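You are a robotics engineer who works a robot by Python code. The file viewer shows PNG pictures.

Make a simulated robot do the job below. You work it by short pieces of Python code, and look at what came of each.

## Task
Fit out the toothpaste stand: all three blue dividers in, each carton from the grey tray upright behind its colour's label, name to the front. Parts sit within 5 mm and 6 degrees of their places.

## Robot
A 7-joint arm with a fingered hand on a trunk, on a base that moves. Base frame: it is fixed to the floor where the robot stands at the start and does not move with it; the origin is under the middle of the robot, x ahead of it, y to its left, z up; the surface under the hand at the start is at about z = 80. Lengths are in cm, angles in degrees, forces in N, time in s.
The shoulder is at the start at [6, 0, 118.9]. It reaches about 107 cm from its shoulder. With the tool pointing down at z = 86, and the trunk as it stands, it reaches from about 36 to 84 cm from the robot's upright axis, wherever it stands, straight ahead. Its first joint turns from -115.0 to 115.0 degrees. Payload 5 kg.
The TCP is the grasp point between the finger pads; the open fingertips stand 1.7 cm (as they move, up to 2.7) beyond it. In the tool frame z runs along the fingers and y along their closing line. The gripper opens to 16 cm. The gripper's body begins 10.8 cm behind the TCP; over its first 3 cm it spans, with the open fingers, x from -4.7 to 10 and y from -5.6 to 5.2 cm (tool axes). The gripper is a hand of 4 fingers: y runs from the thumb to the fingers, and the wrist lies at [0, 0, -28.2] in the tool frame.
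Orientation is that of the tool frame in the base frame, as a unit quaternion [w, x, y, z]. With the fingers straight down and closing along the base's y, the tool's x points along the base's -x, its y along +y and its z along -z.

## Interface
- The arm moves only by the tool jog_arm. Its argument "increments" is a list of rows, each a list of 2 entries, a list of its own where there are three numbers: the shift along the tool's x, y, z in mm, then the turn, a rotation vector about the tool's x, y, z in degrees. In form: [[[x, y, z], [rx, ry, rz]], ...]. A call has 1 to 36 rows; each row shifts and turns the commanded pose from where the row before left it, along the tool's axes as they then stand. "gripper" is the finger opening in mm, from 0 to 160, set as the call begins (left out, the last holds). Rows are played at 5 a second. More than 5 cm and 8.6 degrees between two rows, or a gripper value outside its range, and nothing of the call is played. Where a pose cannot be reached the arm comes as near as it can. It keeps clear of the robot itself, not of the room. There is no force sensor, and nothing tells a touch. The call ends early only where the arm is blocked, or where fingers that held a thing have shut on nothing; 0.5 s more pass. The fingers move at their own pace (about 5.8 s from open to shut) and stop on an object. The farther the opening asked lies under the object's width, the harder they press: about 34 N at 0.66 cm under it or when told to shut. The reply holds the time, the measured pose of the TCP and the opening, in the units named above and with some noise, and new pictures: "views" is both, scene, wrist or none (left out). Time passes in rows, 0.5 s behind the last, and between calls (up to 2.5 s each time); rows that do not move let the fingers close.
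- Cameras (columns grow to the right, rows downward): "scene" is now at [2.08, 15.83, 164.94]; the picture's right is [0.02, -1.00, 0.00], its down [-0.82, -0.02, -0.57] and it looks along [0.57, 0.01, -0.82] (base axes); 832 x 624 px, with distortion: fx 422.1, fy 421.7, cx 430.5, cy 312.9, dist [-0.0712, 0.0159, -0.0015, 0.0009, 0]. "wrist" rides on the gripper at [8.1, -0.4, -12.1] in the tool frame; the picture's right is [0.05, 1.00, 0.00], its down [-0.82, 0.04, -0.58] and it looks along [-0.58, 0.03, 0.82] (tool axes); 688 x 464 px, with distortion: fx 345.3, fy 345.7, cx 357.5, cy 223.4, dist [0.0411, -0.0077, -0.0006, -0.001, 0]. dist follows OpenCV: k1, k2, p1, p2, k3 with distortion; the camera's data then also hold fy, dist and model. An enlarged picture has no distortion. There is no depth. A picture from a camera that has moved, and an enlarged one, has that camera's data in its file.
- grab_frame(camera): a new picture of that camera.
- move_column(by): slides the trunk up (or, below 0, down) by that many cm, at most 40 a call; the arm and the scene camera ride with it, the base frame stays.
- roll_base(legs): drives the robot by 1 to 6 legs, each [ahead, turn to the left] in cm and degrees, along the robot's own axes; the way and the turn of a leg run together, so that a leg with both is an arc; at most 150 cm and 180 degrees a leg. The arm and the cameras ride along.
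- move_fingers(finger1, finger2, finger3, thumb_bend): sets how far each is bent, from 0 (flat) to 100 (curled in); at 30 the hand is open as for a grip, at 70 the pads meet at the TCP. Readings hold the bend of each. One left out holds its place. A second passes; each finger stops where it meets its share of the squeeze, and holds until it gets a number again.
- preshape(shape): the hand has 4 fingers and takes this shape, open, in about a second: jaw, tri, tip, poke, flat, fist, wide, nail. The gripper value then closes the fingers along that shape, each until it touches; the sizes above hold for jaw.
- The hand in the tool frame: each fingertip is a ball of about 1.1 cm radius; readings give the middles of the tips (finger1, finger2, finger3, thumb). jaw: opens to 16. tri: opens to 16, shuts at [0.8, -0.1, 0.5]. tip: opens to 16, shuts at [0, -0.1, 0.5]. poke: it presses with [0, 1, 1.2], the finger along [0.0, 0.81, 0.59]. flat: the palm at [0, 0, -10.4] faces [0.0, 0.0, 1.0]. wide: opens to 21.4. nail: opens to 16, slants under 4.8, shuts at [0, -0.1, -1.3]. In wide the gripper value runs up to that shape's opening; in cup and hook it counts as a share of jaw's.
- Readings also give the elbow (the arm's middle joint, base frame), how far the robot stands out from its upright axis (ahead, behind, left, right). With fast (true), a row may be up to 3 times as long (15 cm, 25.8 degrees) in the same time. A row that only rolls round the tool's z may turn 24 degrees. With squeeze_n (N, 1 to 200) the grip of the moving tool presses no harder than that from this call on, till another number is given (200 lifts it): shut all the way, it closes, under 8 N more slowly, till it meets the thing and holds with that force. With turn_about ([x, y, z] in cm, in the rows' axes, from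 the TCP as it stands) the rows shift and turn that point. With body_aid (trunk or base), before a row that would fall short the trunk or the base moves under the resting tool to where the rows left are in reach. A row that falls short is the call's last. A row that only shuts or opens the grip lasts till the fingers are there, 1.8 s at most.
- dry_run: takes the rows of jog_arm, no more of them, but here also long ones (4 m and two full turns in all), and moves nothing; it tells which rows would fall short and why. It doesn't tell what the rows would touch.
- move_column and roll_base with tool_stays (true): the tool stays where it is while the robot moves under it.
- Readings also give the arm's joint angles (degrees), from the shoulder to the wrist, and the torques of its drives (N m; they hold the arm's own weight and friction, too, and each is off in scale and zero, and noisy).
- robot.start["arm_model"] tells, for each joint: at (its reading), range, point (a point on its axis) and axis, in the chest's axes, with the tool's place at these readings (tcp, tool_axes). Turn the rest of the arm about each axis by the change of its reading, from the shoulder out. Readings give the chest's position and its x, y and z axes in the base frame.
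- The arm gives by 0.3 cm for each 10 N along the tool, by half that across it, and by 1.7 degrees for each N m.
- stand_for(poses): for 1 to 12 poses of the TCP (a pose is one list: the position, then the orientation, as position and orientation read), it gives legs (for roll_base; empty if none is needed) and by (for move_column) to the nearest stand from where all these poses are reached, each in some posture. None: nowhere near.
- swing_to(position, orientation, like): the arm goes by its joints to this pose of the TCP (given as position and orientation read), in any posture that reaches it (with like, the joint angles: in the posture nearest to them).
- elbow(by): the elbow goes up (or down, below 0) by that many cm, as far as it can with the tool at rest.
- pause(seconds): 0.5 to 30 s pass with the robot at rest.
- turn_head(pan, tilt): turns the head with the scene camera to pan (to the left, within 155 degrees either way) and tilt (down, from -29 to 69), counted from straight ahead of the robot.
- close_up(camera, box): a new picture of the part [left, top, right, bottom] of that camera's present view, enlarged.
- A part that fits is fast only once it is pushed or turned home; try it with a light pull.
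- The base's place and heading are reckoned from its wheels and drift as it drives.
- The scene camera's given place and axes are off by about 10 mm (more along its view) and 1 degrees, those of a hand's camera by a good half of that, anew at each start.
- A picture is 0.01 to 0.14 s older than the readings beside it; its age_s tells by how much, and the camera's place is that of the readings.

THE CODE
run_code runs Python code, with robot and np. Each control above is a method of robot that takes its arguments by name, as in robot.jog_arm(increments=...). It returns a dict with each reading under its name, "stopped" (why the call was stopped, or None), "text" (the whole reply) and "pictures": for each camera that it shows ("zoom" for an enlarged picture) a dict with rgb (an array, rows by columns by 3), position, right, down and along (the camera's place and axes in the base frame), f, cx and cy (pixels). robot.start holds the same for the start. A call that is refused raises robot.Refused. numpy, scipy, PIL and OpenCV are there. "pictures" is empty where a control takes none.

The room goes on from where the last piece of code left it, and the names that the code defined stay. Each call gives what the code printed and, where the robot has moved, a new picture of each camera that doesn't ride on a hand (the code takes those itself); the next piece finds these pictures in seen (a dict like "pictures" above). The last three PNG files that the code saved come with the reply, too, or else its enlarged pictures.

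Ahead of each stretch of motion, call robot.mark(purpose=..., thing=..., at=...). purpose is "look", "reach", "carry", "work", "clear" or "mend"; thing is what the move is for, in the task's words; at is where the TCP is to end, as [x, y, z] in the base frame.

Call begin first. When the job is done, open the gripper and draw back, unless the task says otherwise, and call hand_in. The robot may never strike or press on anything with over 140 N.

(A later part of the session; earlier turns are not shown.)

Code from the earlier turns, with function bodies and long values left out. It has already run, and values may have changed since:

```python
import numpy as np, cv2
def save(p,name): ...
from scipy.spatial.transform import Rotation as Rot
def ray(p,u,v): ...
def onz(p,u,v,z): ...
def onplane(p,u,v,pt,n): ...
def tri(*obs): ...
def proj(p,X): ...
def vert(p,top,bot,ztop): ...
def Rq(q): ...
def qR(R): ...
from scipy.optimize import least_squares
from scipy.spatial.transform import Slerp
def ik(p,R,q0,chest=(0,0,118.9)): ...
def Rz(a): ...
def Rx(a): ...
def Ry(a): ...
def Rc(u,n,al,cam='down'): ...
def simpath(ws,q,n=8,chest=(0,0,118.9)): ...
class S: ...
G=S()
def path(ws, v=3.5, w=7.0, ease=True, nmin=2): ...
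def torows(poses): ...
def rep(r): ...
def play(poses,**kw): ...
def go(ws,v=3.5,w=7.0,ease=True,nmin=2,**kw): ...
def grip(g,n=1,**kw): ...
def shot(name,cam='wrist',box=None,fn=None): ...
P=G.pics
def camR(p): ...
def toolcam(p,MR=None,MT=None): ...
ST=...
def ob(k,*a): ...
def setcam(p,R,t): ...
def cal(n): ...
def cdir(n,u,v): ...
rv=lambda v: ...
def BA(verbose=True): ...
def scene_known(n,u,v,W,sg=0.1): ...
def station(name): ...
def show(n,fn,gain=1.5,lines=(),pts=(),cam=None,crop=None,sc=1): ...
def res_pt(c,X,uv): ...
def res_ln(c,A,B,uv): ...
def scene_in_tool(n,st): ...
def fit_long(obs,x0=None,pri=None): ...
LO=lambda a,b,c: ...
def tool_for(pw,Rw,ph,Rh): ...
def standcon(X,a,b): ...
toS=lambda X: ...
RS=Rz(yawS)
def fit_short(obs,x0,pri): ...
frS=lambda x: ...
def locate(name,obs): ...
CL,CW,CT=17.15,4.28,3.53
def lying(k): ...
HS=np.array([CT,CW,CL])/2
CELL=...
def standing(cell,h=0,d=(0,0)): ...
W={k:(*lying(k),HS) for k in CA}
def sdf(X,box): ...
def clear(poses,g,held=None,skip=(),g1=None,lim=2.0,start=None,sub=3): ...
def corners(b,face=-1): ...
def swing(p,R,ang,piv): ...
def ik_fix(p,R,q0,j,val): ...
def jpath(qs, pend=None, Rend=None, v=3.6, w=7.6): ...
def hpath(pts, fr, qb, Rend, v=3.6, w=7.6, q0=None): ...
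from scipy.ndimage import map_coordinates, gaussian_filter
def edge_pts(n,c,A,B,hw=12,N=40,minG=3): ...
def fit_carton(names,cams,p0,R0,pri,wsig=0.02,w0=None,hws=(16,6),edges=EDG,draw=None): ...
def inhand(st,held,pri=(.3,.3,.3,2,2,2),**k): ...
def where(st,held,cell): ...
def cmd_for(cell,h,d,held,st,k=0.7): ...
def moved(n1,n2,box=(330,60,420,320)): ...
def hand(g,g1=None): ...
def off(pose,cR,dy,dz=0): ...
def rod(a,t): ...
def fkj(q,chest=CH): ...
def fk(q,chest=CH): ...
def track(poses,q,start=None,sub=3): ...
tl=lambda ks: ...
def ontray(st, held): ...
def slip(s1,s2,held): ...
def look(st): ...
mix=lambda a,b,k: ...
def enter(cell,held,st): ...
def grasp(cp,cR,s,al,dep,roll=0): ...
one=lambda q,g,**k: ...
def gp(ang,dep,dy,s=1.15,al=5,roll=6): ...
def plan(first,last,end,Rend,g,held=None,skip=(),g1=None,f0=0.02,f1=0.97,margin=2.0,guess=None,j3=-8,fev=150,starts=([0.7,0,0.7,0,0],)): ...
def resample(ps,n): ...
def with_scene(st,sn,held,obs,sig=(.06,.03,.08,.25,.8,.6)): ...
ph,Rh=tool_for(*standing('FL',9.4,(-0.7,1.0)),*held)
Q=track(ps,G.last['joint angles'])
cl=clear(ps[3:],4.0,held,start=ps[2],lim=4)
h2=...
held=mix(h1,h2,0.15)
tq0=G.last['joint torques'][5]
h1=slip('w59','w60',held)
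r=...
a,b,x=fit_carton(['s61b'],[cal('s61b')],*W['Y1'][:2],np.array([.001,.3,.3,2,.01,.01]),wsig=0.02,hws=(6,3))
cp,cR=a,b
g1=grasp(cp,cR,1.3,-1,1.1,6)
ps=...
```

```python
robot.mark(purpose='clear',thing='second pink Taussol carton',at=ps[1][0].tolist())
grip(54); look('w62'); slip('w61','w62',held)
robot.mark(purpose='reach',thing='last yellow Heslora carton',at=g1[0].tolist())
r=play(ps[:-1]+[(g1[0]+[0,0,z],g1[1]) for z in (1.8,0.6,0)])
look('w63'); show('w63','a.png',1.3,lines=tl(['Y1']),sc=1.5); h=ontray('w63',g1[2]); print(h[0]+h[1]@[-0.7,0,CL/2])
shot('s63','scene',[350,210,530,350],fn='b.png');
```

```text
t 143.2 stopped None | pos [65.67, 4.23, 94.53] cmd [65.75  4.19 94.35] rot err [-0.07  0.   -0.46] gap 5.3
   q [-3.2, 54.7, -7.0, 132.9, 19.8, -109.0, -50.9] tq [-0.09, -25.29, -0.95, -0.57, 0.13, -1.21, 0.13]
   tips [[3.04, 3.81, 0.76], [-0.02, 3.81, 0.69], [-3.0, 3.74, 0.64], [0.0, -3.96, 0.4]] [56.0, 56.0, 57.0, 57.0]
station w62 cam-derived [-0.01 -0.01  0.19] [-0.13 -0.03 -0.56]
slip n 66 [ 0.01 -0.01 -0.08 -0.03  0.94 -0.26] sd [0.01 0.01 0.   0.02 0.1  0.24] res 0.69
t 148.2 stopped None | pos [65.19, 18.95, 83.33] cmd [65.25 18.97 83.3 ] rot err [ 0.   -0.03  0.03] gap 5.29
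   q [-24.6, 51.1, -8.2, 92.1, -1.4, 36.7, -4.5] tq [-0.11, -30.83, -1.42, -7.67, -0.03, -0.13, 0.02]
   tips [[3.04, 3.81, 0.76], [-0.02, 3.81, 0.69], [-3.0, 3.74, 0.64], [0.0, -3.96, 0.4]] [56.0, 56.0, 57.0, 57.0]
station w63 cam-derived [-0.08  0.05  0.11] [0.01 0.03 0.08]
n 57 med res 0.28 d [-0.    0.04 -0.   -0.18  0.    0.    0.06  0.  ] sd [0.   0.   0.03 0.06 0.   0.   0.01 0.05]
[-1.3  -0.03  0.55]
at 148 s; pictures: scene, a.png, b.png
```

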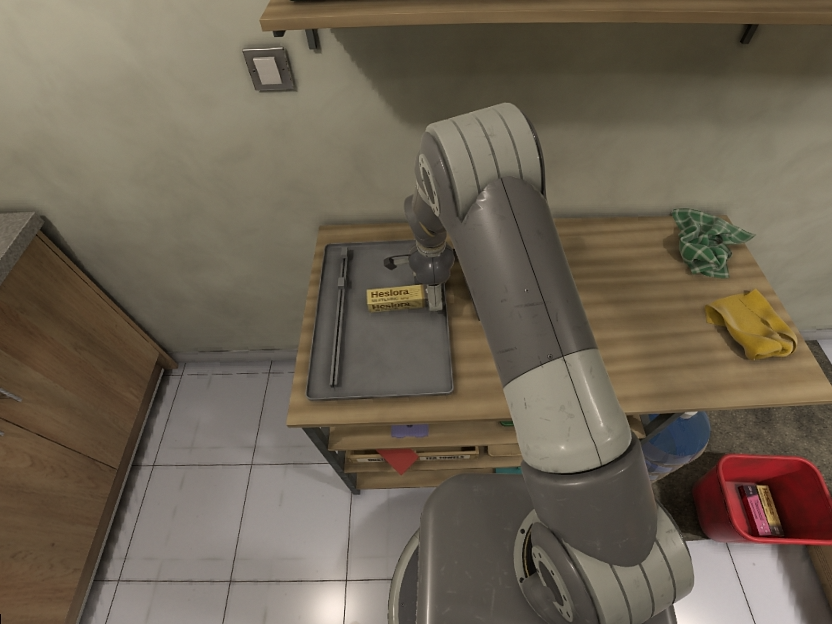

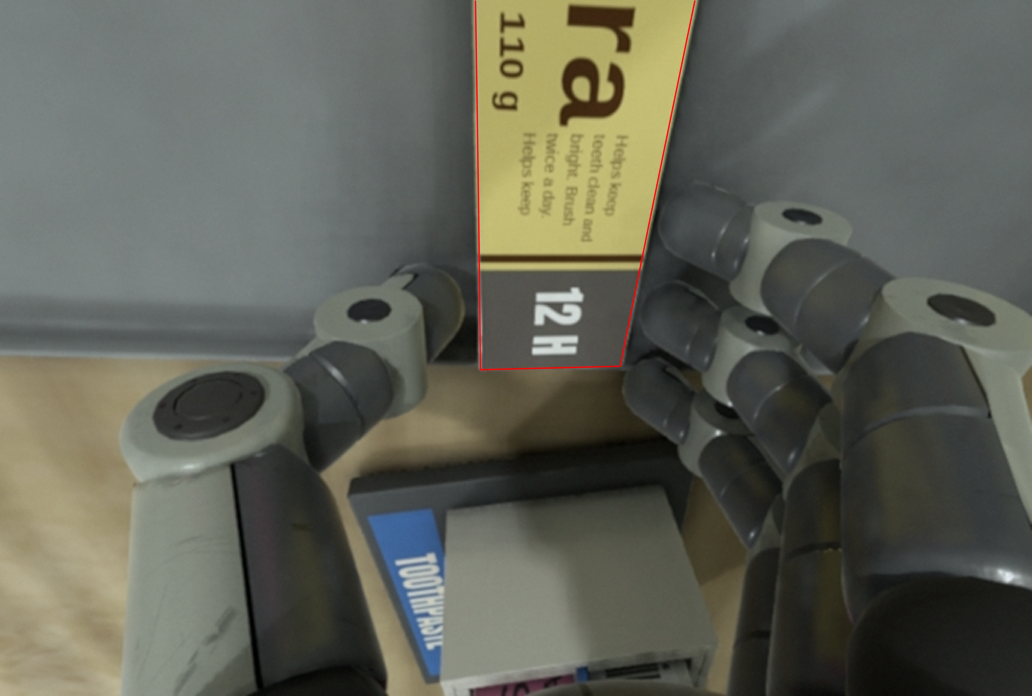

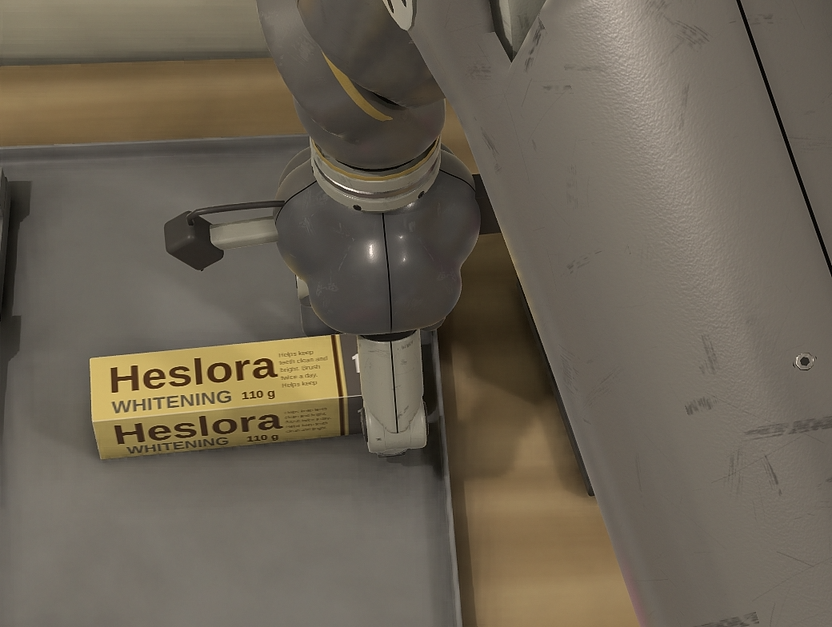

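```python
r=grip(35,squeeze_n=28)
shot('w64'); held=inhand('w64',h,pri=(.05,.6,.3,5,.3,2),wsig=0.03,w0=4.38,hws=(36,16,6)); del W['Y1']
shot('s64','scene',[350,210,530,350],fn='b.png')
ph,Rh=tool_for(*standing('FM',10.7,(-4.8,0)),*held)
ps=plan(G.p+[-0.3,0,5],ph+RS@[-0.7,2.3,0.3],ph,Rh,4.0,held,f0=0.02,f1=0.93,margin=2.0,guess=[0,40,0,130,5,-110,-50.],j3=-12,fev=220,starts=([0,0.3,0.2,1.3,5.2],[-0.5,0,0.5,0.8,3]))
for p,R in ps: print(p,p-28.2*R[:,2])
```

```text
t 149.5 stopped None | pos [65.21, 18.94, 83.3] cmd [65.25 18.97 83.3 ] rot err [ 0.01 -0.02 -0.06] gap 3.75
   q [-24.6, 51.1, -8.2, 92.1, -1.3, 36.7, -4.4] tq [-0.51, -31.78, -1.53, -6.95, 0.0, -0.15, 0.02]
   tips [[2.99, 3.06, 0.58], [0.02, 3.21, 0.59], [-3.0, 1.81, 0.33], [-0.04, -2.82, 0.27]] [60.0, 59.0, 67.0, 61.0]
station w64 cam-derived [-0.06  0.03  0.08] [ 0.02 -0.    0.02]
n 59 med res 0.33 d [-0.03  0.05  0.3  -2.63  2.14  0.11  0.04  0.  ] sd [0.06 0.02 0.07 0.1  0.34 0.56 0.03 0.05]
x [-0.32  2.53 -1.7   0.25  6.34] cost 396 rows 23 mid [61.46 18.78 92.46] 
 qmax [ 35.05  51.1   17.82 143.78  -1.3   39.76  -4.4 ] qmin [ -25.05   24.16   -8.64   92.1   -23.75 -106.84  -60.43] 
 dq [4.45 5.26 4.15 4.05 3.74 9.8  4.89] end [  35.05   42.68   12.83  139.29  -11.39 -106.84  -60.43]
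 clear {'table': (0.11, 'carton', 0), 'rimR': (1.1, 'f3', 0), 'FL': (1.46, 'carton', 22), 'd1': (1.45, 'carton', 22), 'd2': (1.45, 'carton', 22), 'FR': (1.46, 'carton', 22)}
  every row is in reach
[65.2  18.97 84.5 ] [ 62.18  19.04 112.53]
[65.07 18.97 87.07] [ 61.98  19.02 115.1 ]
[64.52 19.01 89.12] [ 60.87  18.83 117.08]
[63.99 19.08 89.59] [ 59.54  18.38 117.43]
[63.52 19.16 89.83] [ 58.16  17.68 117.48]
[63.09 19.23 89.99] [ 56.68  16.77 117.34]
[62.7  19.3  90.13] [ 55.08  15.69 117.04]
[62.35 19.36 90.3 ] [ 53.37  14.51 116.58]
[62.05 19.41 90.51] [ 51.56  13.29 115.96]
[61.79 19.45 90.82] [ 49.68  12.08 115.19]
[61.61 19.46 91.28] [ 47.78  10.94 114.33]
[61.46 18.78 92.46] [ 45.89   9.24 113.95]
[61.32 17.01 94.55] [ 44.     6.64 114.24]
[61.2  14.66 97.02] [ 42.28   3.68 114.82]
[61.11 12.2  99.41] [ 40.81   0.84 115.35]
[ 61.03   9.65 101.7 ] [ 39.46  -1.94 115.7 ]
[ 60.96   7.   103.88] [ 38.17  -4.67 115.71]
[ 60.9    4.31 105.82] [ 36.95  -7.26 115.16]
[ 60.87   2.   107.15] [ 35.93  -9.31 113.9 ]
[ 60.85   0.18 107.76] [ 35.17 -10.7  111.88]
[ 61.11  -1.12 107.77] [ 34.91 -11.46 109.25]
[ 61.77  -1.97 107.63] [ 35.34 -11.79 107.  ]
[ 62.09  -2.36 107.5 ] [ 35.61 -11.91 105.82]
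at 150 s; pictures: scene, a.png, b.png
```

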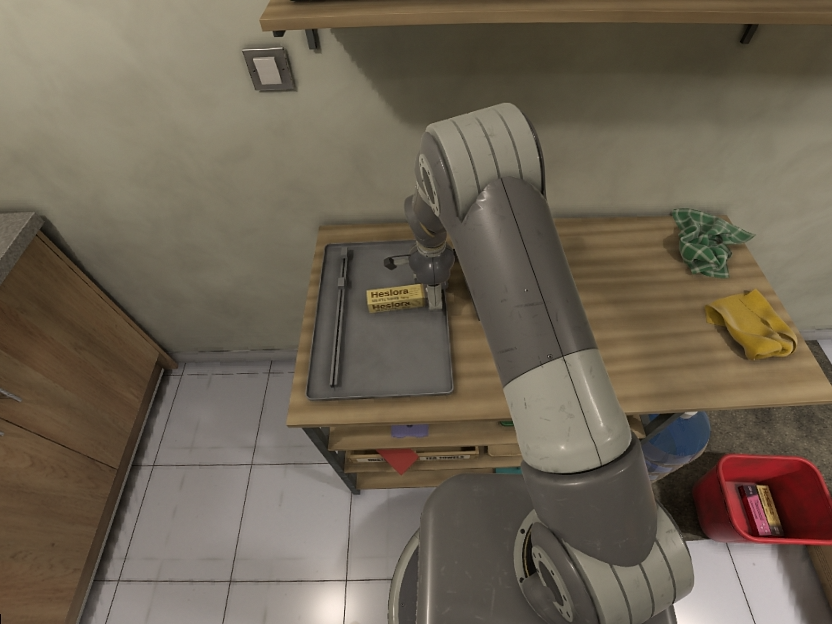

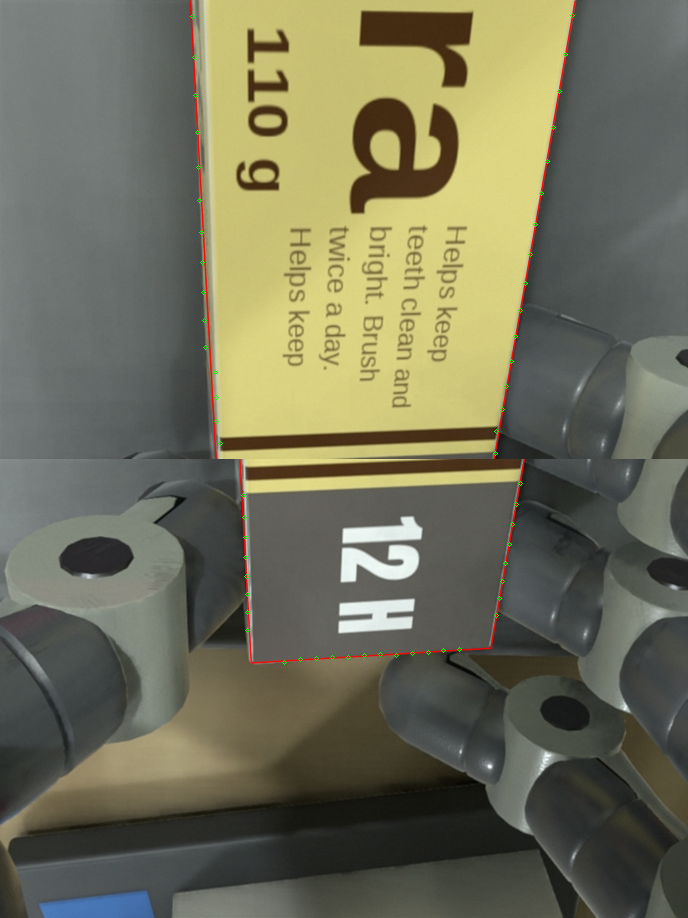

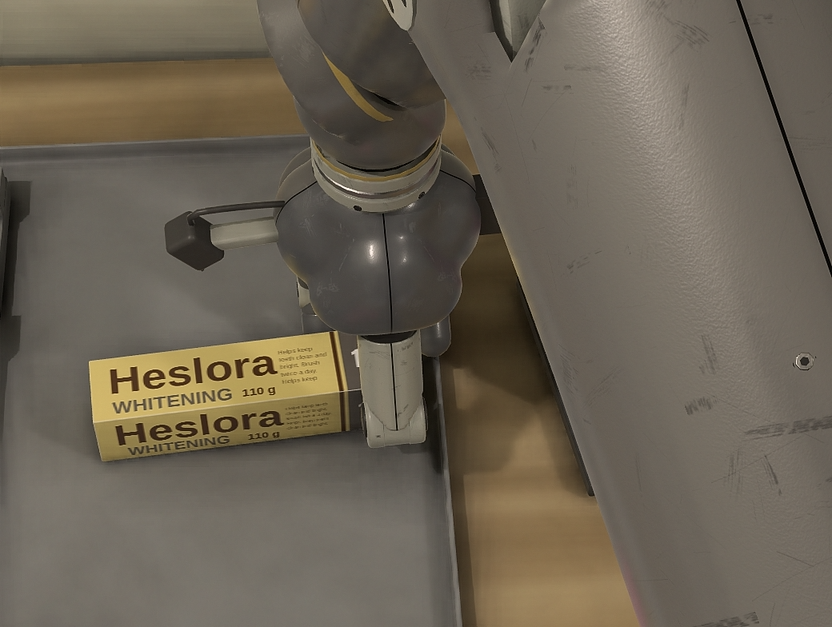

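```python
held=(held[0]-held[1][:,2]*0.28,held[1]@Ry(-2.0))
ph,Rh=tool_for(*standing('FM',10.7,(-4.7,0)),*held)
best=None
for mid,fm in (([62.2,17,96],0.5),([62,16,97.5],0.55),([61.8,17.5,95],0.55),([62.5,15.5,99],0.5)):
  for j3 in (25,35,45,55):
    qb,_=ik_fix(ph,Rh,np.array([20,40,10,135,0,-105,-55.]),2,j3)
    ps=hpath([G.p+[-0.3,0,5],mid,ph+RS@[-0.6,2.3,0.3],ph],[0.02,fm,0.93,1],qb,Rh); Q=np.vstack([G.last['joint angles'],track(ps,G.last['joint angles'])])
    cl=clear(ps[3:-2],4.0,held,start=ps[2],lim=4,sub=2); m=min(v[0] for v in cl.values()); L=np.linalg.norm(np.diff(Q,axis=0),axis=1).sum()
    print(mid,j3,len(ps),round(L),Q[:,3].max().round(1),m,Q[-1].round(0))
    c=L+8*max(0,Q[:,3].max()-142)
    if m>1.6 and Q[:,3].max()<145 and (best is None or c<best[0]): best=(c,ps)
if best and robot.dry_run(increments=torows(best[1]))['text'].startswith('every'):
    ps=best[1]
    robot.mark(purpose='carry',thing='last yellow Heslora carton',at=tool_for(*standing('FM',3.1),*held)[0].tolist())
    r=play(resample(ps,len(ps)+3))
    look('w65'); h1=slip('w64','w65',held); where('w65',held,'FM'); where('w65',h1,'FM'); show('w65','b.png'); print(r['chest position']); shot('s65','scene',[460,190,590,330],fn='c.png')
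    t,R=ST['w65']; print(proj(cal('s65'),corners((t+R@h1[0],R@h1[1]))).ravel())
```

```text
[62.2, 17, 96] 25 20 215 146.4 2.65 [  -7.   44.  -28.  140.   14. -128.  -25.]
[62.2, 17, 96] 35 20 203 145.6 2.7 [   4.   41.  -18.  140.    5. -121.  -36.]
[62.2, 17, 96] 45 21 199 144.4 2.62 [  25.   39.    3.  140.   -7. -108.  -53.]
[62.2, 17, 96] 55 22 233 143.0 2.47 [ 65.  52.  43. 140. -27. -79. -87.]
[62, 16, 97.5] 25 20 215 146.5 2.76 [  -7.   44.  -28.  140.   14. -128.  -25.]
[62, 16, 97.5] 35 20 203 145.6 2.68 [   4.   41.  -17.  140.    5. -121.  -36.]
[62, 16, 97.5] 45 21 200 144.5 2.65 [  26.   39.    4.  140.   -8. -108.  -54.]
[62, 16, 97.5] 55 22 233 143.0 2.59 [ 65.  52.  43. 140. -27. -79. -88.]
[61.8, 17.5, 95] 25 20 216 146.4 2.41 [  -9.   45.  -30.  140.   15. -129.  -23.]
[61.8, 17.5, 95] 35 21 205 145.7 2.34 [   1.   42.  -21.  140.    7. -123.  -33.]
[61.8, 17.5, 95] 45 21 198 144.5 2.32 [  18.   39.   -3.  140.   -4. -112.  -48.]
[61.8, 17.5, 95] 55 22 221 143.0 2.27 [ 55.  46.  33. 140. -23. -88. -78.]
[62.5, 15.5, 99] 25 20 214 146.4 2.93 [  -4.   43.  -26.  140.   12. -126.  -28.]
[62.5, 15.5, 99] 35 21 201 145.6 2.94 [   9.   40.  -13.  140.    2. -118.  -40.]
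[62.5, 15.5, 99] 45 21 209 144.4 2.99 [  37.   41.   15.  140.  -14. -101.  -62.]
[62.5, 15.5, 99] 55 22 247 143.0 2.96 [ 74.  60.  52. 140. -32. -69. -99.]
t 154.7 stopped None | pos [62.28, -2.4, 107.8] cmd [ 62.43  -2.28 107.83] rot err [-0.01  0.21 -0.38] gap 3.74
   q [17.8, 39.1, -3.6, 140.1, -3.1, -112.4, -48.1] tq [0.08, -22.99, 0.69, -2.43, 0.14, -1.6, 0.13]
   tips [[2.96, 3.1, 0.62], [-0.01, 3.08, 0.68], [-3.0, 2.42, 0.51], [-0.02, -3.11, 0.49]] [60.0, 60.0, 64.0, 61.0]
station w65 cam-derived [-0.08  0.03 -0.03] [ 0.03  0.21 -0.46]
slip n 48 [ 0.3  -0.17 -0.02 -0.5  -1.89  2.22] sd [0.02 0.01 0.01 0.05 0.16 0.37] res 1.1
bottom off [-4.82 -0.02 10.68] tilt [ 0.04  0.13 -0.28]
bottom off [-4.24 -0.26 10.66] tilt [-0.46 -1.75  1.94]
[-0.02, -0.04, 118.81]
[537.36 150.1  443.35 168.86 378.5  413.97 458.52 396.68]
at 155 s; pictures: scene, b.png, c.png
```

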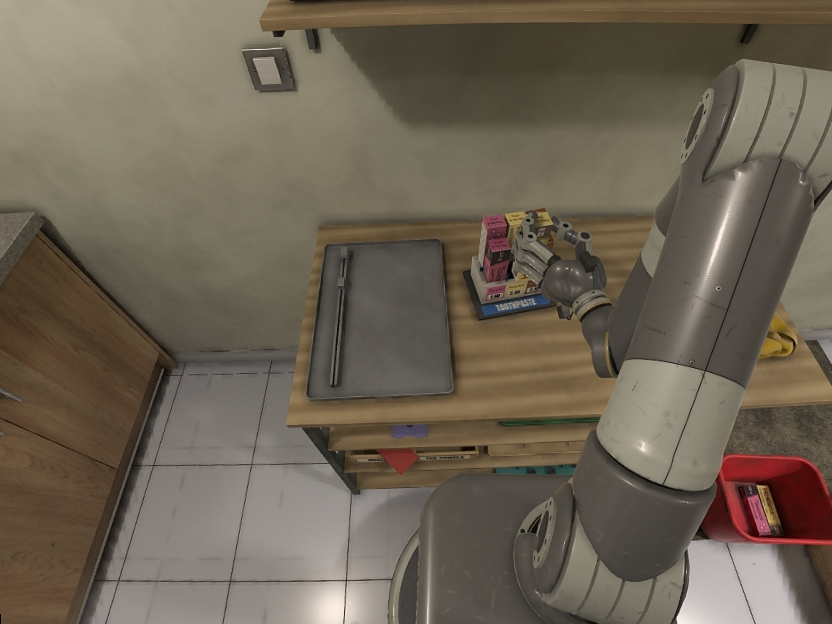

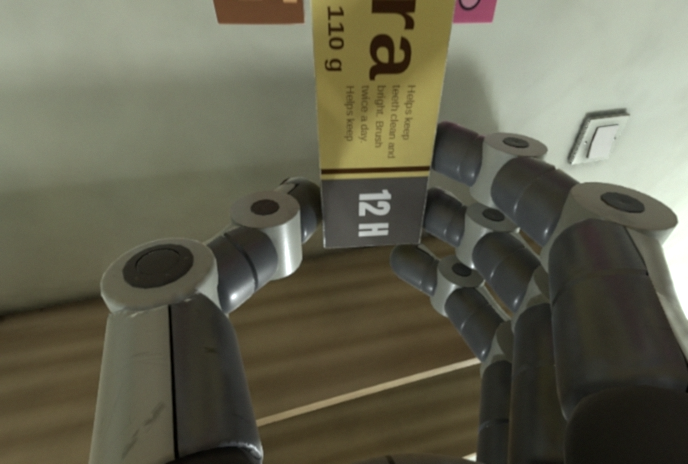

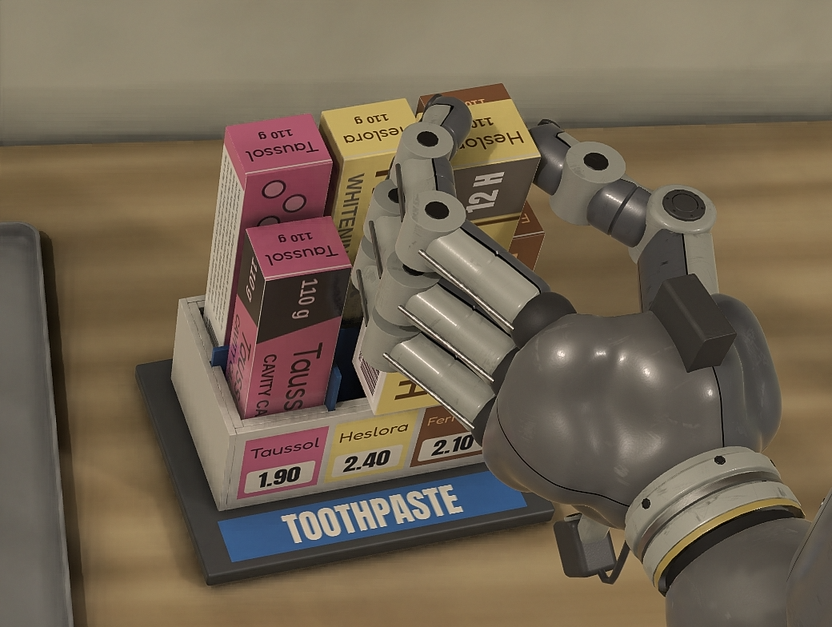

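```python
def retrack(s1,h1_,s2,h2_):
    def prep(n):
        g=np.log(cv2.cvtColor(P[n]['rgb'],cv2.COLOR_RGB2GRAY).astype(np.float32)+8); return gaussian_filter(g,1.0)-gaussian_filter(g,5)
    for it in range(3):
        O=[]
        for sfx in 'ab':
            c=toolcam(P[s1+sfx]); Hm=cv2.getPerspectiveTransform(*[proj(c,[a[0]+a[1]@[-CT/2,y,z] for y,z in ((-2,8),(2,8),(2,0),(-2,0))]).astype(np.float32) for a in (h1_,h2_)])
            B=prep(s2+sfx); sz=B.shape[::-1]; A=cv2.warpPerspective(prep(s1+sfx),Hm,sz,flags=cv2.INTER_CUBIC); val=cv2.erode(cv2.warpPerspective(np.ones(B.shape,np.uint8),Hm,sz),np.ones((29,29)),borderValue=0)
            m=np.zeros(B.shape,np.uint8); cv2.fillPoly(m,[proj(c,[h2_[0]+h2_[1]@[-CT/2,y,z] for y,z in ((-1.8,8),(1.8,8),(1.8,-5),(-1.8,-5))]).astype(np.int32)],255); m*=val
            A,B=[np.clip(128+35*i/i[m>0].std(),0,255).astype(np.uint8) for i in (A,B)]
            p0=cv2.goodFeaturesToTrack(A,70,0.05,10,mask=m,blockSize=9); p1,ok,err=cv2.calcOpticalFlowPyrLK(A,B,p0,None,winSize=(21,21),maxLevel=1)
            for a,b,o,e in zip(p0[:,0],p1[:,0],ok[:,0],err[:,0]):
                if o and e<20: O.append((c,h2_[1].T@(onplane(c,*a,h2_[0]-h2_[1][:,0]*CT/2,h2_[1][:,0])-h2_[0]),b))
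        def f(x): return np.r_[np.concatenate([proj(c,h2_[0]+h2_[1]@(x[:3]+rv(x[3:])@X))[0]-b for c,X,b in O])/0.3,x/[.5,.5,.5,3,3,3]]
        s=least_squares(f,np.zeros(6),loss='cauchy',f_scale=2); h2_=(h2_[0]+h2_[1]@s.x[:3],h2_[1]@rv(s.x[3:])); print(len(O),s.x,np.median(np.abs(s.fun)).round(2))
    return h2_
h63=ontray('w63',g1[2]); h3=retrack('w63',h63,'w65',h1); where('w65',h3,'FM')
h4=inhand('w65',h3,wsig=0.001,w0=4.37); where('w65',h4,'FM')
held=with_scene('w65','s65',h3,[([-1,1,-1],(374,415)),([-1,-1,1],(541,157)),([1,-1,1],(513,98)),([1,1,-1],(356,367))],sig=(.06,.03,.08,.2,.4,.5)); where('w65',held,'FM')
c=cal('w65'); print('neighbour top corners',[toS(onplane(c,*q,frS([-3.87,0,0]),RS[:,0])) for q in [(218,24),(304,23),(493,22)]])
```

```text
n 57 med res 0.28 d [-0.    0.04 -0.   -0.18  0.    0.    0.06  0.  ] sd [0.   0.   0.03 0.06 0.   0.   0.01 0.05]
88 [ 0.01 -0.02  0.01  0.93 -0.87 -2.43] 0.5
88 [ 0.    0.    0.   -0.01 -0.    0.01] 0.53
88 [0. 0. 0. 0. 0. 0.] 0.53
bottom off [-4.1  -0.14 10.68] tilt [ 0.51 -2.62 -0.46]
station w65 cam-derived [-0.08  0.03 -0.03] [ 0.03  0.21 -0.46]
n 58 med res 0.59 d [ 0.11  0.05  0.08  0.24 -0.38  0.21 -0.    0.  ] sd [0.04 0.02 0.04 0.1  0.42 0.49 0.   0.05]
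bottom off [-3.93 -0.05 10.76] tilt [ 0.74 -3.   -0.24]
before [ -1.39  -3.94   0.39  -2.93  -0.61  -1.69  -4.88 -10.23]
d [-0.03 -0.   -0.04 -0.12  0.86 -0.14  1.07  2.61] res [ 1.33  2.08  0.79 -0.73 -0.28  1.41 -2.22 -3.7 ]
bottom off [-4.31 -0.16 10.63] tilt [ 0.4  -1.76 -0.6 ]
neighbour top corners [array([-3.87, -6.13, 13.  ]), array([-3.87, -2.72, 12.94]), array([-3.87,  5.32, 12.97])]
at 155 s; pictures: a.png
```

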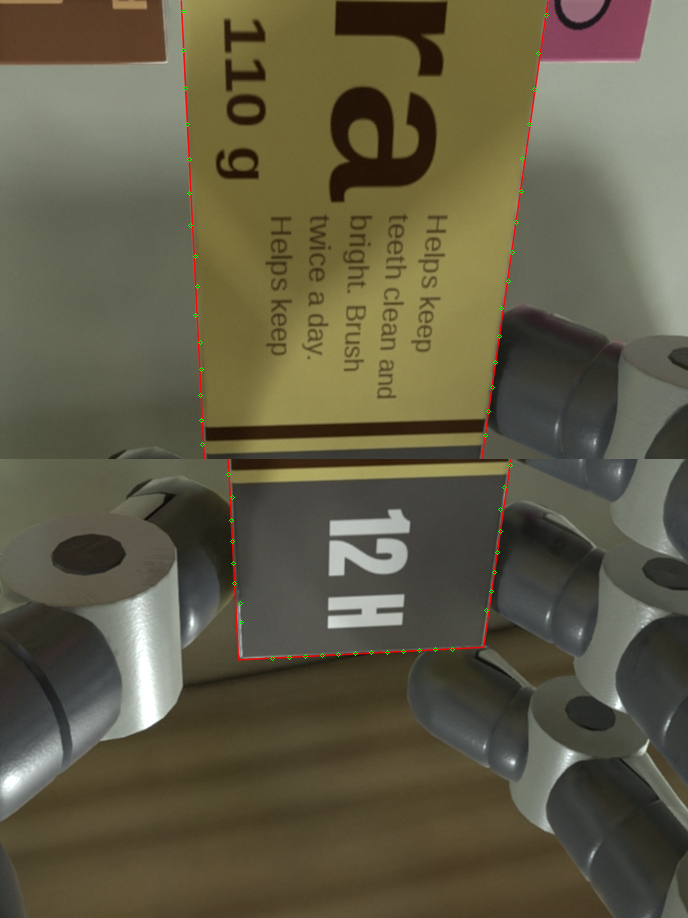

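```python
shot('s65a','scene',[500,255,548,291]); shot('s65b','scene',[520,202,568,238])
def boxlines(b,col):
    V=lambda m:b[0]+b[1]@(np.array([CT,4.35,17.22])/2*m); L=[]
    for z in (-1,1):
        q=[V([x,y,z]) for x,y in ((-1,-1),(-1,1),(1,1),(1,-1))]; L+=[(q[i],q[(i+1)%4],col) for i in range(4)]
    return L
t,R=ST['w65']; L=boxlines((t+R@h3[0],R@h3[1]),(255,0,0))+boxlines((t+R@held[0],R@held[1]),(0,255,0))
show('s65a','a.png',1.4,lines=L); show('s65b','b.png',1.4,lines=L);
```

```text
at 155 s; pictures: a.png, b.png
```

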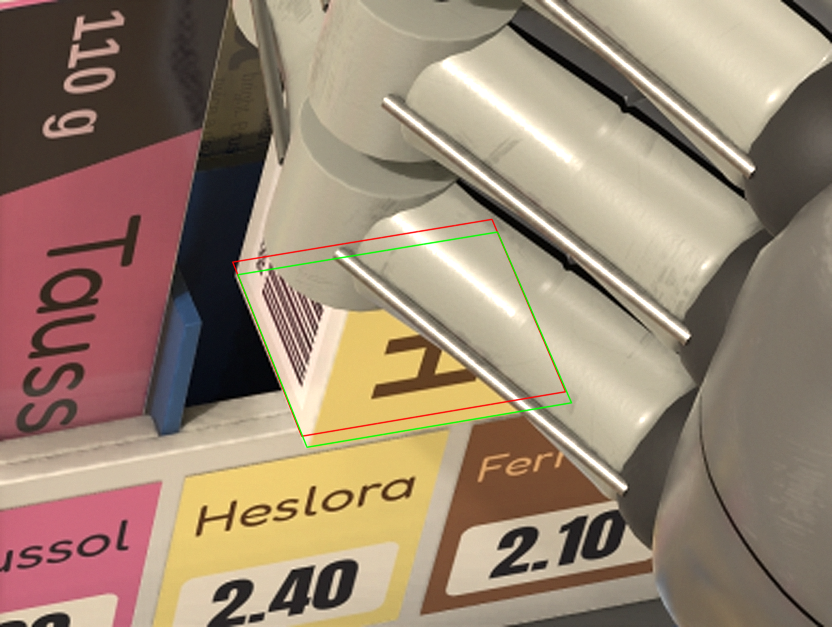

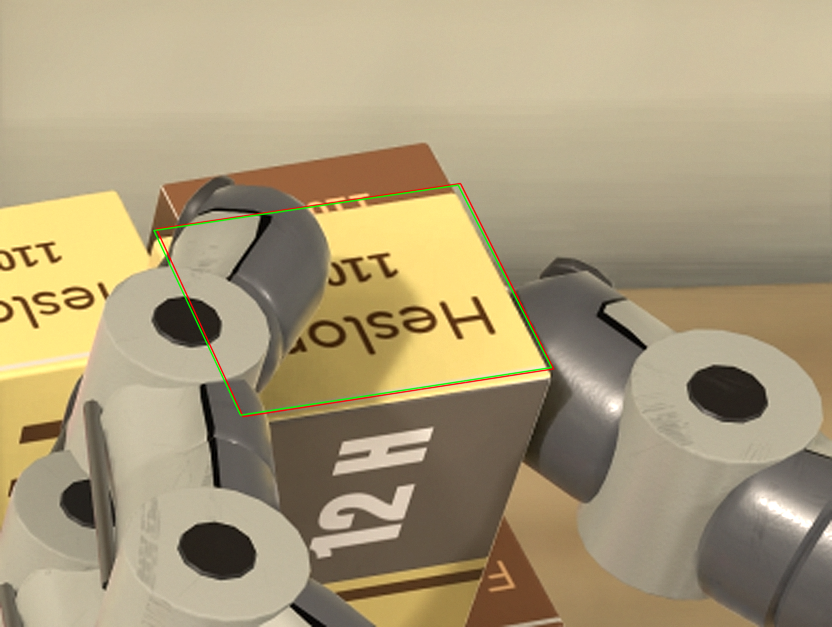

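```python
held=mix(held,h3,0.1)
ps=[cmd_for('FM',h,d,held,'w65') for h,d in ((10.65,(-4.0,0)),(10.65,(-2.9,0)),(10.6,(-1.7,0)),(10.45,(-0.7,0)),(10.1,(-0.25,0)),(9.6,(-0.2,0)),(9.05,(-0.2,0)),(8.4,(-0.2,0)),(7.7,(-0.15,0)),(7.2,(0.0,0)),(6.7,(0.02,0)),(6.2,(0.02,0)),(5.75,(0,0)))]
print(clear(ps,3.9,held,lim=1))
for h in (3.2,3.0): print(h,one(tool_for(*standing('FM',h),*held),3.9,g1=16),one(tool_for(*standing('FM',h),*held),5.4,g1=16))
r=play(ps); look('w66'); h1=slip('w65','w66',held); where('w66',h1,'FM'); show('w66','a.png'); shot('s66','scene',[460,190,590,330],fn='c.png');
```

```text
{'FR': (0.73, 'carton', 12), 'FL': (0.45, 'f1', 12), 'd1': (0.19, 'carton', 6), 'd2': (0.22, 'carton', 12), 'RM': (0.56, 'carton', 11), 'dL': (0.07, 'carton', 10), 'sF': (0.24, 'carton', 12), 'RL': (0.91, 'carton', 11), 'RR': (0.92, 'carton', 10)}
3.2 {'FR': (0.36, 'th'), 'FL': (0.59, 'f1')} {'FR': (0.33, 'th'), 'FL': (0.59, 'f1')}
3.0 {'FR': (0.16, 'th'), 'FL': (0.59, 'f1')} {'FR': (0.13, 'th'), 'FL': (0.59, 'f1')}
t 157.6 stopped None | pos [66.99, -0.88, 103.0] cmd [ 67.01  -0.88 102.99] rot err [-0.09 -0.05 -0.52] gap 3.74
   q [14.6, 46.9, -2.3, 131.5, -1.3, -108.4, -50.5] tq [-0.15, -26.41, 1.04, -2.6, 0.12, -1.65, 0.14]
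   tips [[2.96, 3.1, 0.62], [-0.01, 3.08, 0.68], [-3.0, 2.42, 0.51], [-0.02, -3.11, 0.49]] [60.0, 60.0, 64.0, 61.0]
station w66 cam-derived [-0.04  0.08 -0.12] [-0.15 -0.07 -0.42]
slip n 75 [-0.01 -0.   -0.   -0.01  0.1  -0.01] sd [0.01 0.01 0.   0.02 0.06 0.16] res 0.03
bottom off [ 0.05 -0.01  5.74] tilt [-0.13 -0.01 -0.13]
at 158 s; pictures: scene, a.png, c.png
```

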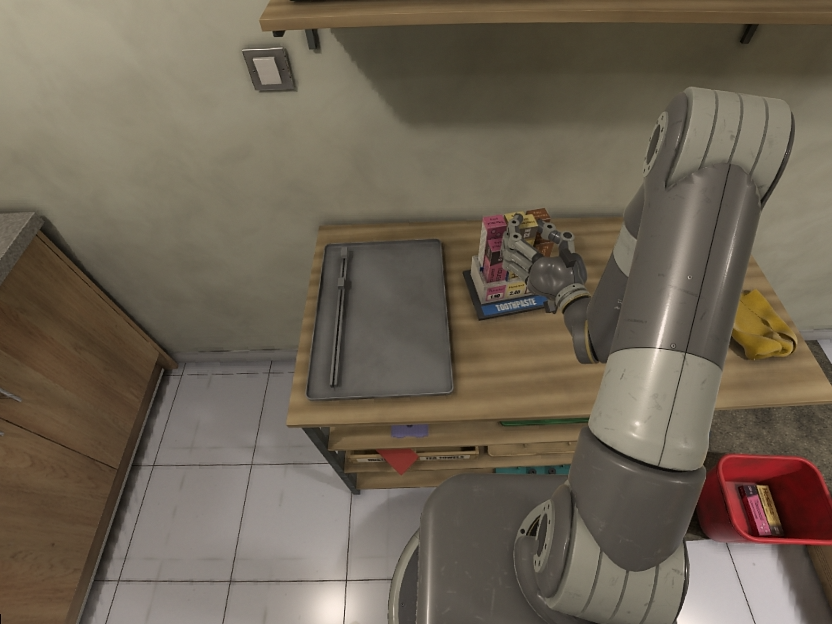

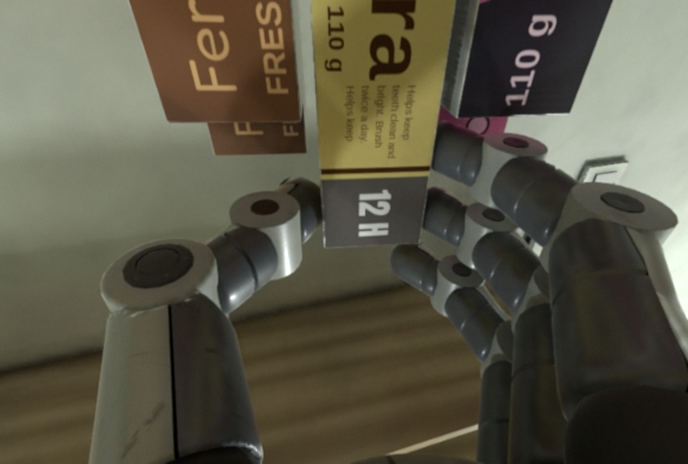

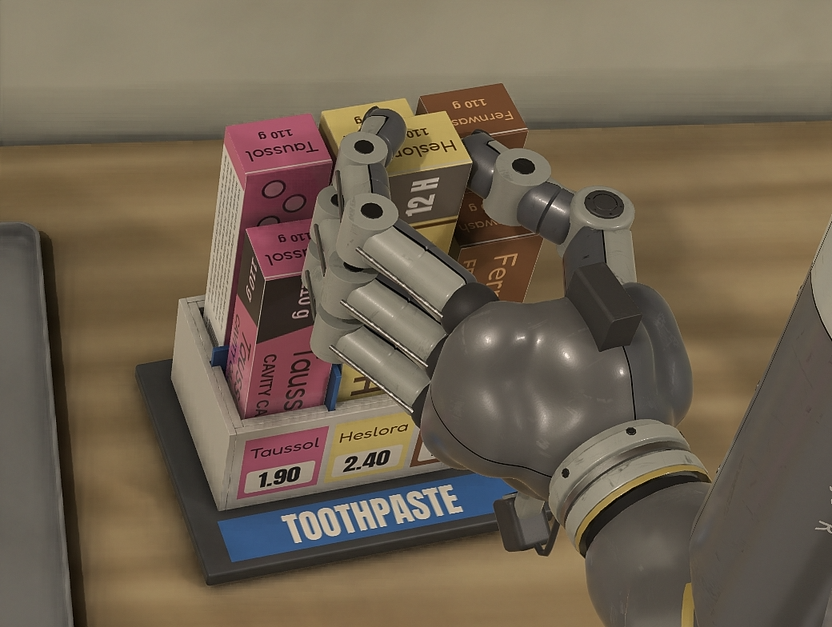

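```python
for i in range(2):
    r=robot.move_fingers(finger1=12); rep(r)
    if r['fingertips'][0][1]>8.7: break
if r['fingertips'][0][1]>8.7:
    r=go([(G.p+RS@[0,-0.12,-2.62],None)],v=0.65)
look('w67'); h1=slip('w66','w67',held); where('w67',h1,'FM'); show('w67','a.png'); shot('s67','scene',[460,190,590,330],fn='c.png');
```

```text
t 158.8 stopped None | pos [66.98, -0.88, 103.03] cmd [ 67.01  -0.88 102.99] rot err [-0.32 -0.09 -0.43] gap 9.58
   q [14.6, 46.9, -2.4, 131.5, -1.3, -108.4, -50.6] tq [-0.78, -25.81, 1.0, -2.41, -0.02, -1.61, 0.19]
   tips [[3.02, 7.75, 0.43], [0.02, 3.37, 0.73], [-3.0, 2.35, 0.56], [0.06, -2.99, 0.32]] [37.0, 59.0, 64.0, 61.0]
t 159.8 stopped None | pos [66.99, -0.88, 103.03] cmd [ 67.01  -0.88 102.99] rot err [-0.32 -0.09 -0.43] gap 11.46
   q [14.6, 46.9, -2.4, 131.5, -1.3, -108.4, -50.6] tq [-0.71, -25.54, 1.06, -2.28, -0.04, -1.58, 0.23]
   tips [[2.91, 9.73, 0.14], [0.02, 3.37, 0.73], [-3.0, 2.35, 0.56], [0.06, -2.99, 0.32]] [26.0, 59.0, 64.0, 61.0]
t 161.5 stopped None | pos [67.0, -1.12, 100.54] cmd [ 67.03  -0.99 100.37] rot err [-0.32 -0.09 -0.43] gap 11.6
   q [15.6, 51.3, -1.6, 129.5, -0.6, -110.7, -51.2] tq [-0.78, -27.02, 1.21, -1.37, 0.06, -1.48, 0.15]
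   tips [[2.97, 9.91, 0.06], [0.02, 3.37, 0.73], [-3.0, 2.35, 0.56], [0.06, -2.99, 0.32]] [24.0, 59.0, 64.0, 61.0]
station w67 cam-derived [ 0.01 -0.19  0.09] [-0.09 -0.07 -0.54]
slip n 48 [ 0.03 -0.17  0.03  0.52  0.16 -0.78] sd [0.04 0.01 0.02 0.15 0.24 0.43] res 6.92
bottom off [ 0.06 -0.34  3.26] tilt [ 0.34  0.05 -0.91]
at 161 s; pictures: scene, a.png, c.png
```

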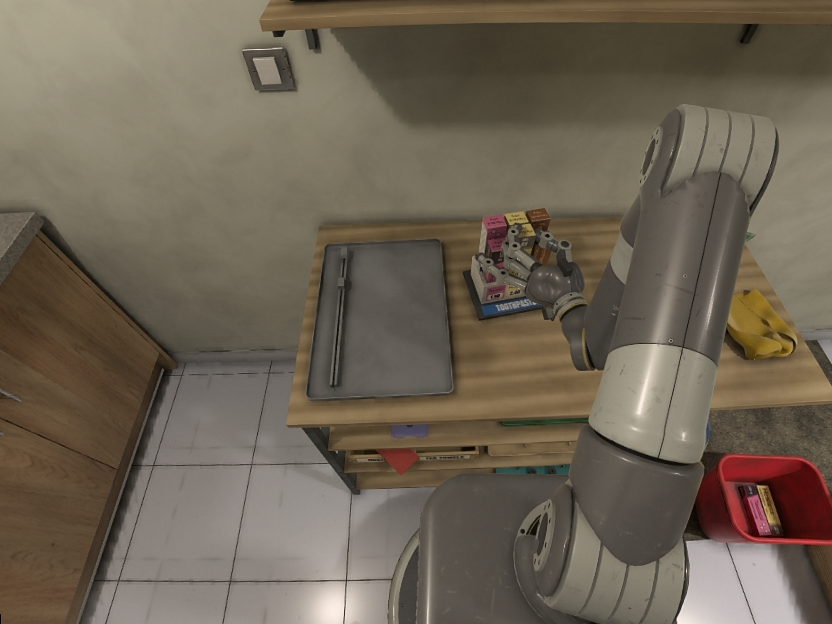

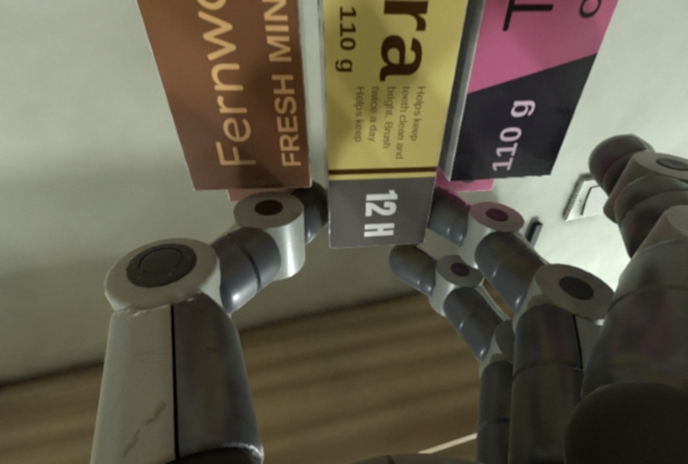

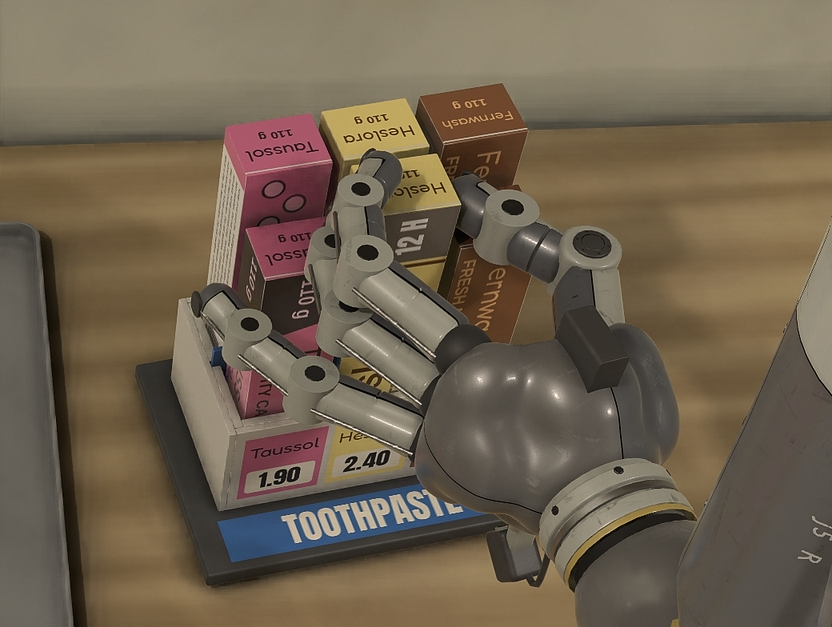

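```python
pe=G.p+RS@[-7,-9,8]; Re=Rot.from_rotvec(RS[:,1]*np.radians(20)).as_matrix()@G.R
robot.mark(purpose='clear',thing='last yellow Heslora carton',at=pe.tolist())
r=robot.move_fingers(finger2=56,thumb_bend=57); rep(r)
look('w68'); show('w68','a.png'); shot('s68','scene',[460,190,590,330],fn='c.png')
W['FM']=(*standing('FM',0.1),HS)
print(track(path([(G.p-RS[:,0]*3.8+[0,0,1],None),(pe,Re)]),r['joint angles']).round(0))
```

```text
t 162.5 stopped None | pos [66.99, -1.1, 100.57] cmd [ 67.03  -0.99 100.37] rot err [-0.09 -0.05 -0.52] gap 14.23
   q [15.6, 51.2, -1.6, 129.5, -0.6, -110.7, -51.2] tq [-0.36, -25.57, 0.56, -1.46, -0.01, -1.29, 0.17]
   tips [[3.06, 11.25, -0.53], [0.03, 3.84, 0.67], [-3.0, 2.35, 0.56], [-0.06, -4.09, 0.38]] [12.0, 55.0, 64.0, 56.0]
station w68 cam-derived [-0.   -0.17  0.12] [-0.07 -0.06 -0.54]
[[  17.   51.   -2.  132.   -1. -113.  -51.]
 [  17.   48.   -4.  136.   -4. -112.  -50.]
 [  14.   41.  -10.  137.  -10. -103.  -48.]
 [  12.   34.  -17.  138.  -20.  -93.  -45.]
 [  10.   28.  -23.  135.  -33.  -82.  -40.]
 [  10.   26.  -25.  134.  -40.  -78.  -36.]]
at 163 s; pictures: scene, a.png, c.png
```

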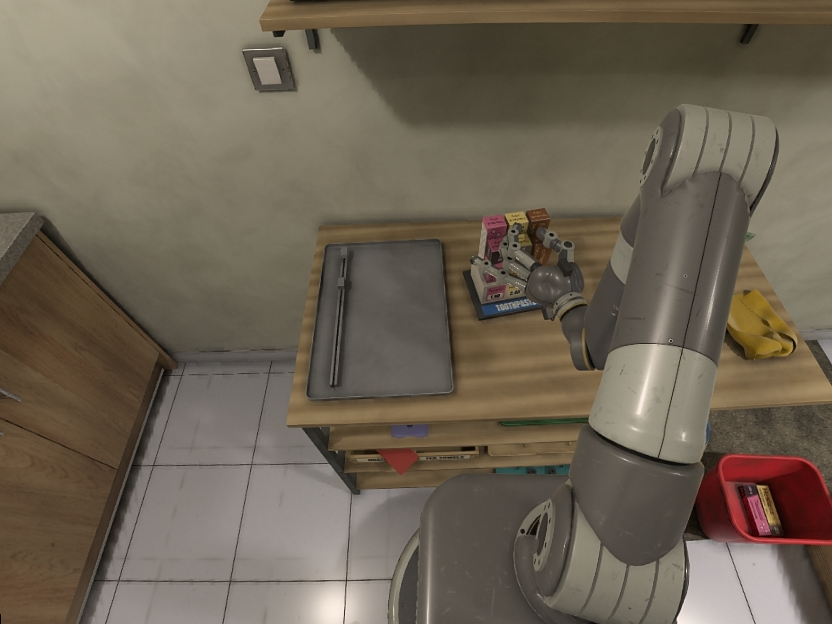

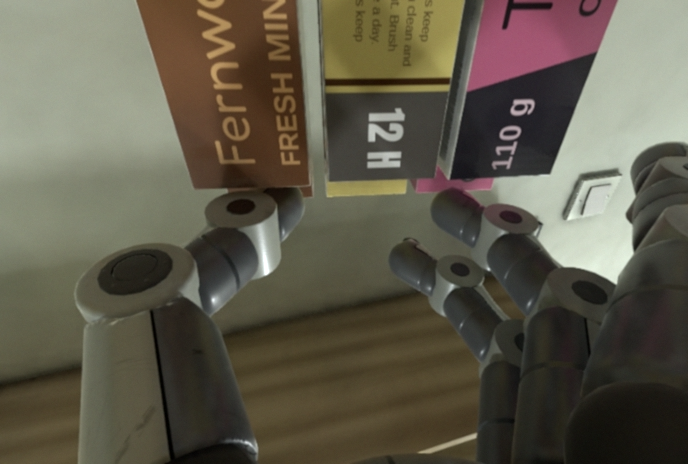

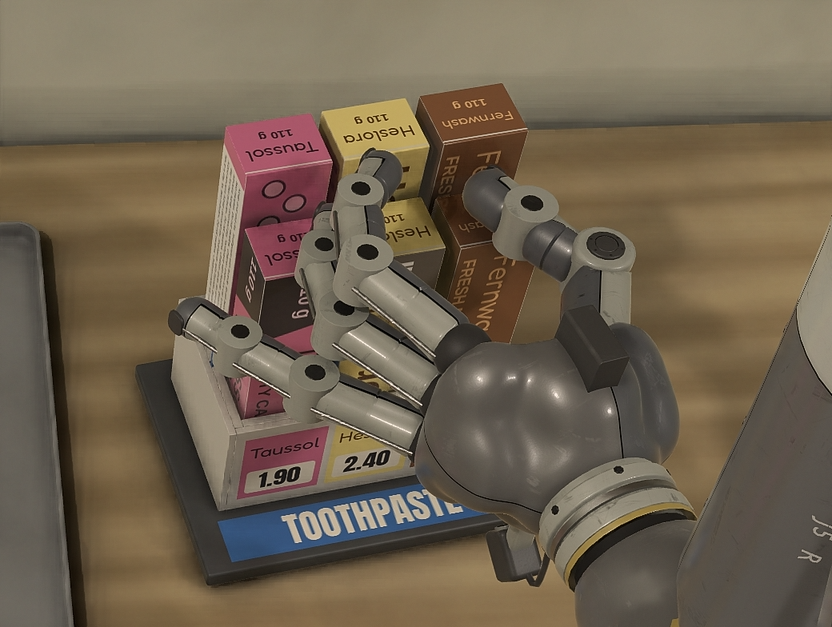

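```python
pe=G.p+RS@[-8,-13,10]; Re=Rot.from_rotvec(RS[:,1]*np.radians(30)).as_matrix()@G.R
mid=Slerp([0,1],Rot.from_matrix([G.R,Re]))(0.08).as_matrix()
ps=path([(G.p-RS[:,0]*3.6+[0,0,2.6],mid),(pe,Re)],v=2.2)
print(len(ps),clear(ps,5.5,g1=16),clear(ps[1:],16,start=ps[0]),track(ps,G.last['joint angles']).max(0))
robot.mark(purpose='clear',thing='toothpaste stand',at=pe.tolist())
r=play(ps,gripper=160)
shot('w69',fn='b.png'); station('w69'); shot('s69','scene',[450,198,590,325]); show('s69','a.png',1.25)
shot('s69b','scene',[470,200,565,272])
L=[]
for k in CELL:
    b=standing(k,0.15); q=[b[0]+b[1]@(np.array([CT,4.35,17.22])/2*[x,y,1]) for x,y in ((-1,-1),(-1,1),(1,1),(1,-1))]; L+=[(q[i],q[(i+1)%4],(0,255,0)) for i in range(4)]
show('s69b','c.png',1.25,lines=L);
```

```text
11 {'RR': (1.77, 'th', 0), 'FR': (0.5, 'th', 0), 'FL': (0.65, 'f1', 0), 'FM': (1.38, 'th', 0)} {'FR': (1.8, 'th', 0), 'FL': (1.35, 'f1', 0)} [ 16.05  49.73  -2.25 138.68  -1.68 -65.27 -22.92]
t 165.3 stopped None | pos [62.26, -15.69, 110.52] cmd [ 62.43 -15.54 110.37] rot err [0.   0.06 0.13] gap 15.98
   q [9.4, 20.2, -29.7, 126.8, -61.9, -65.5, -22.5] tq [-0.72, -20.41, -1.94, -7.34, 1.07, -0.53, 0.09]
   tips [[3.04, 9.06, 0.72], [0.07, 9.01, 0.71], [-3.01, 8.98, 0.55], [-0.05, -9.3, 0.42]] [30.0, 30.0, 30.0, 30.0]
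station w69 cam-derived [-0.14 -0.13 -0.03] [-0.08  0.09 -0.04]
at 165 s; pictures: scene, b.png, a.png, c.png
```

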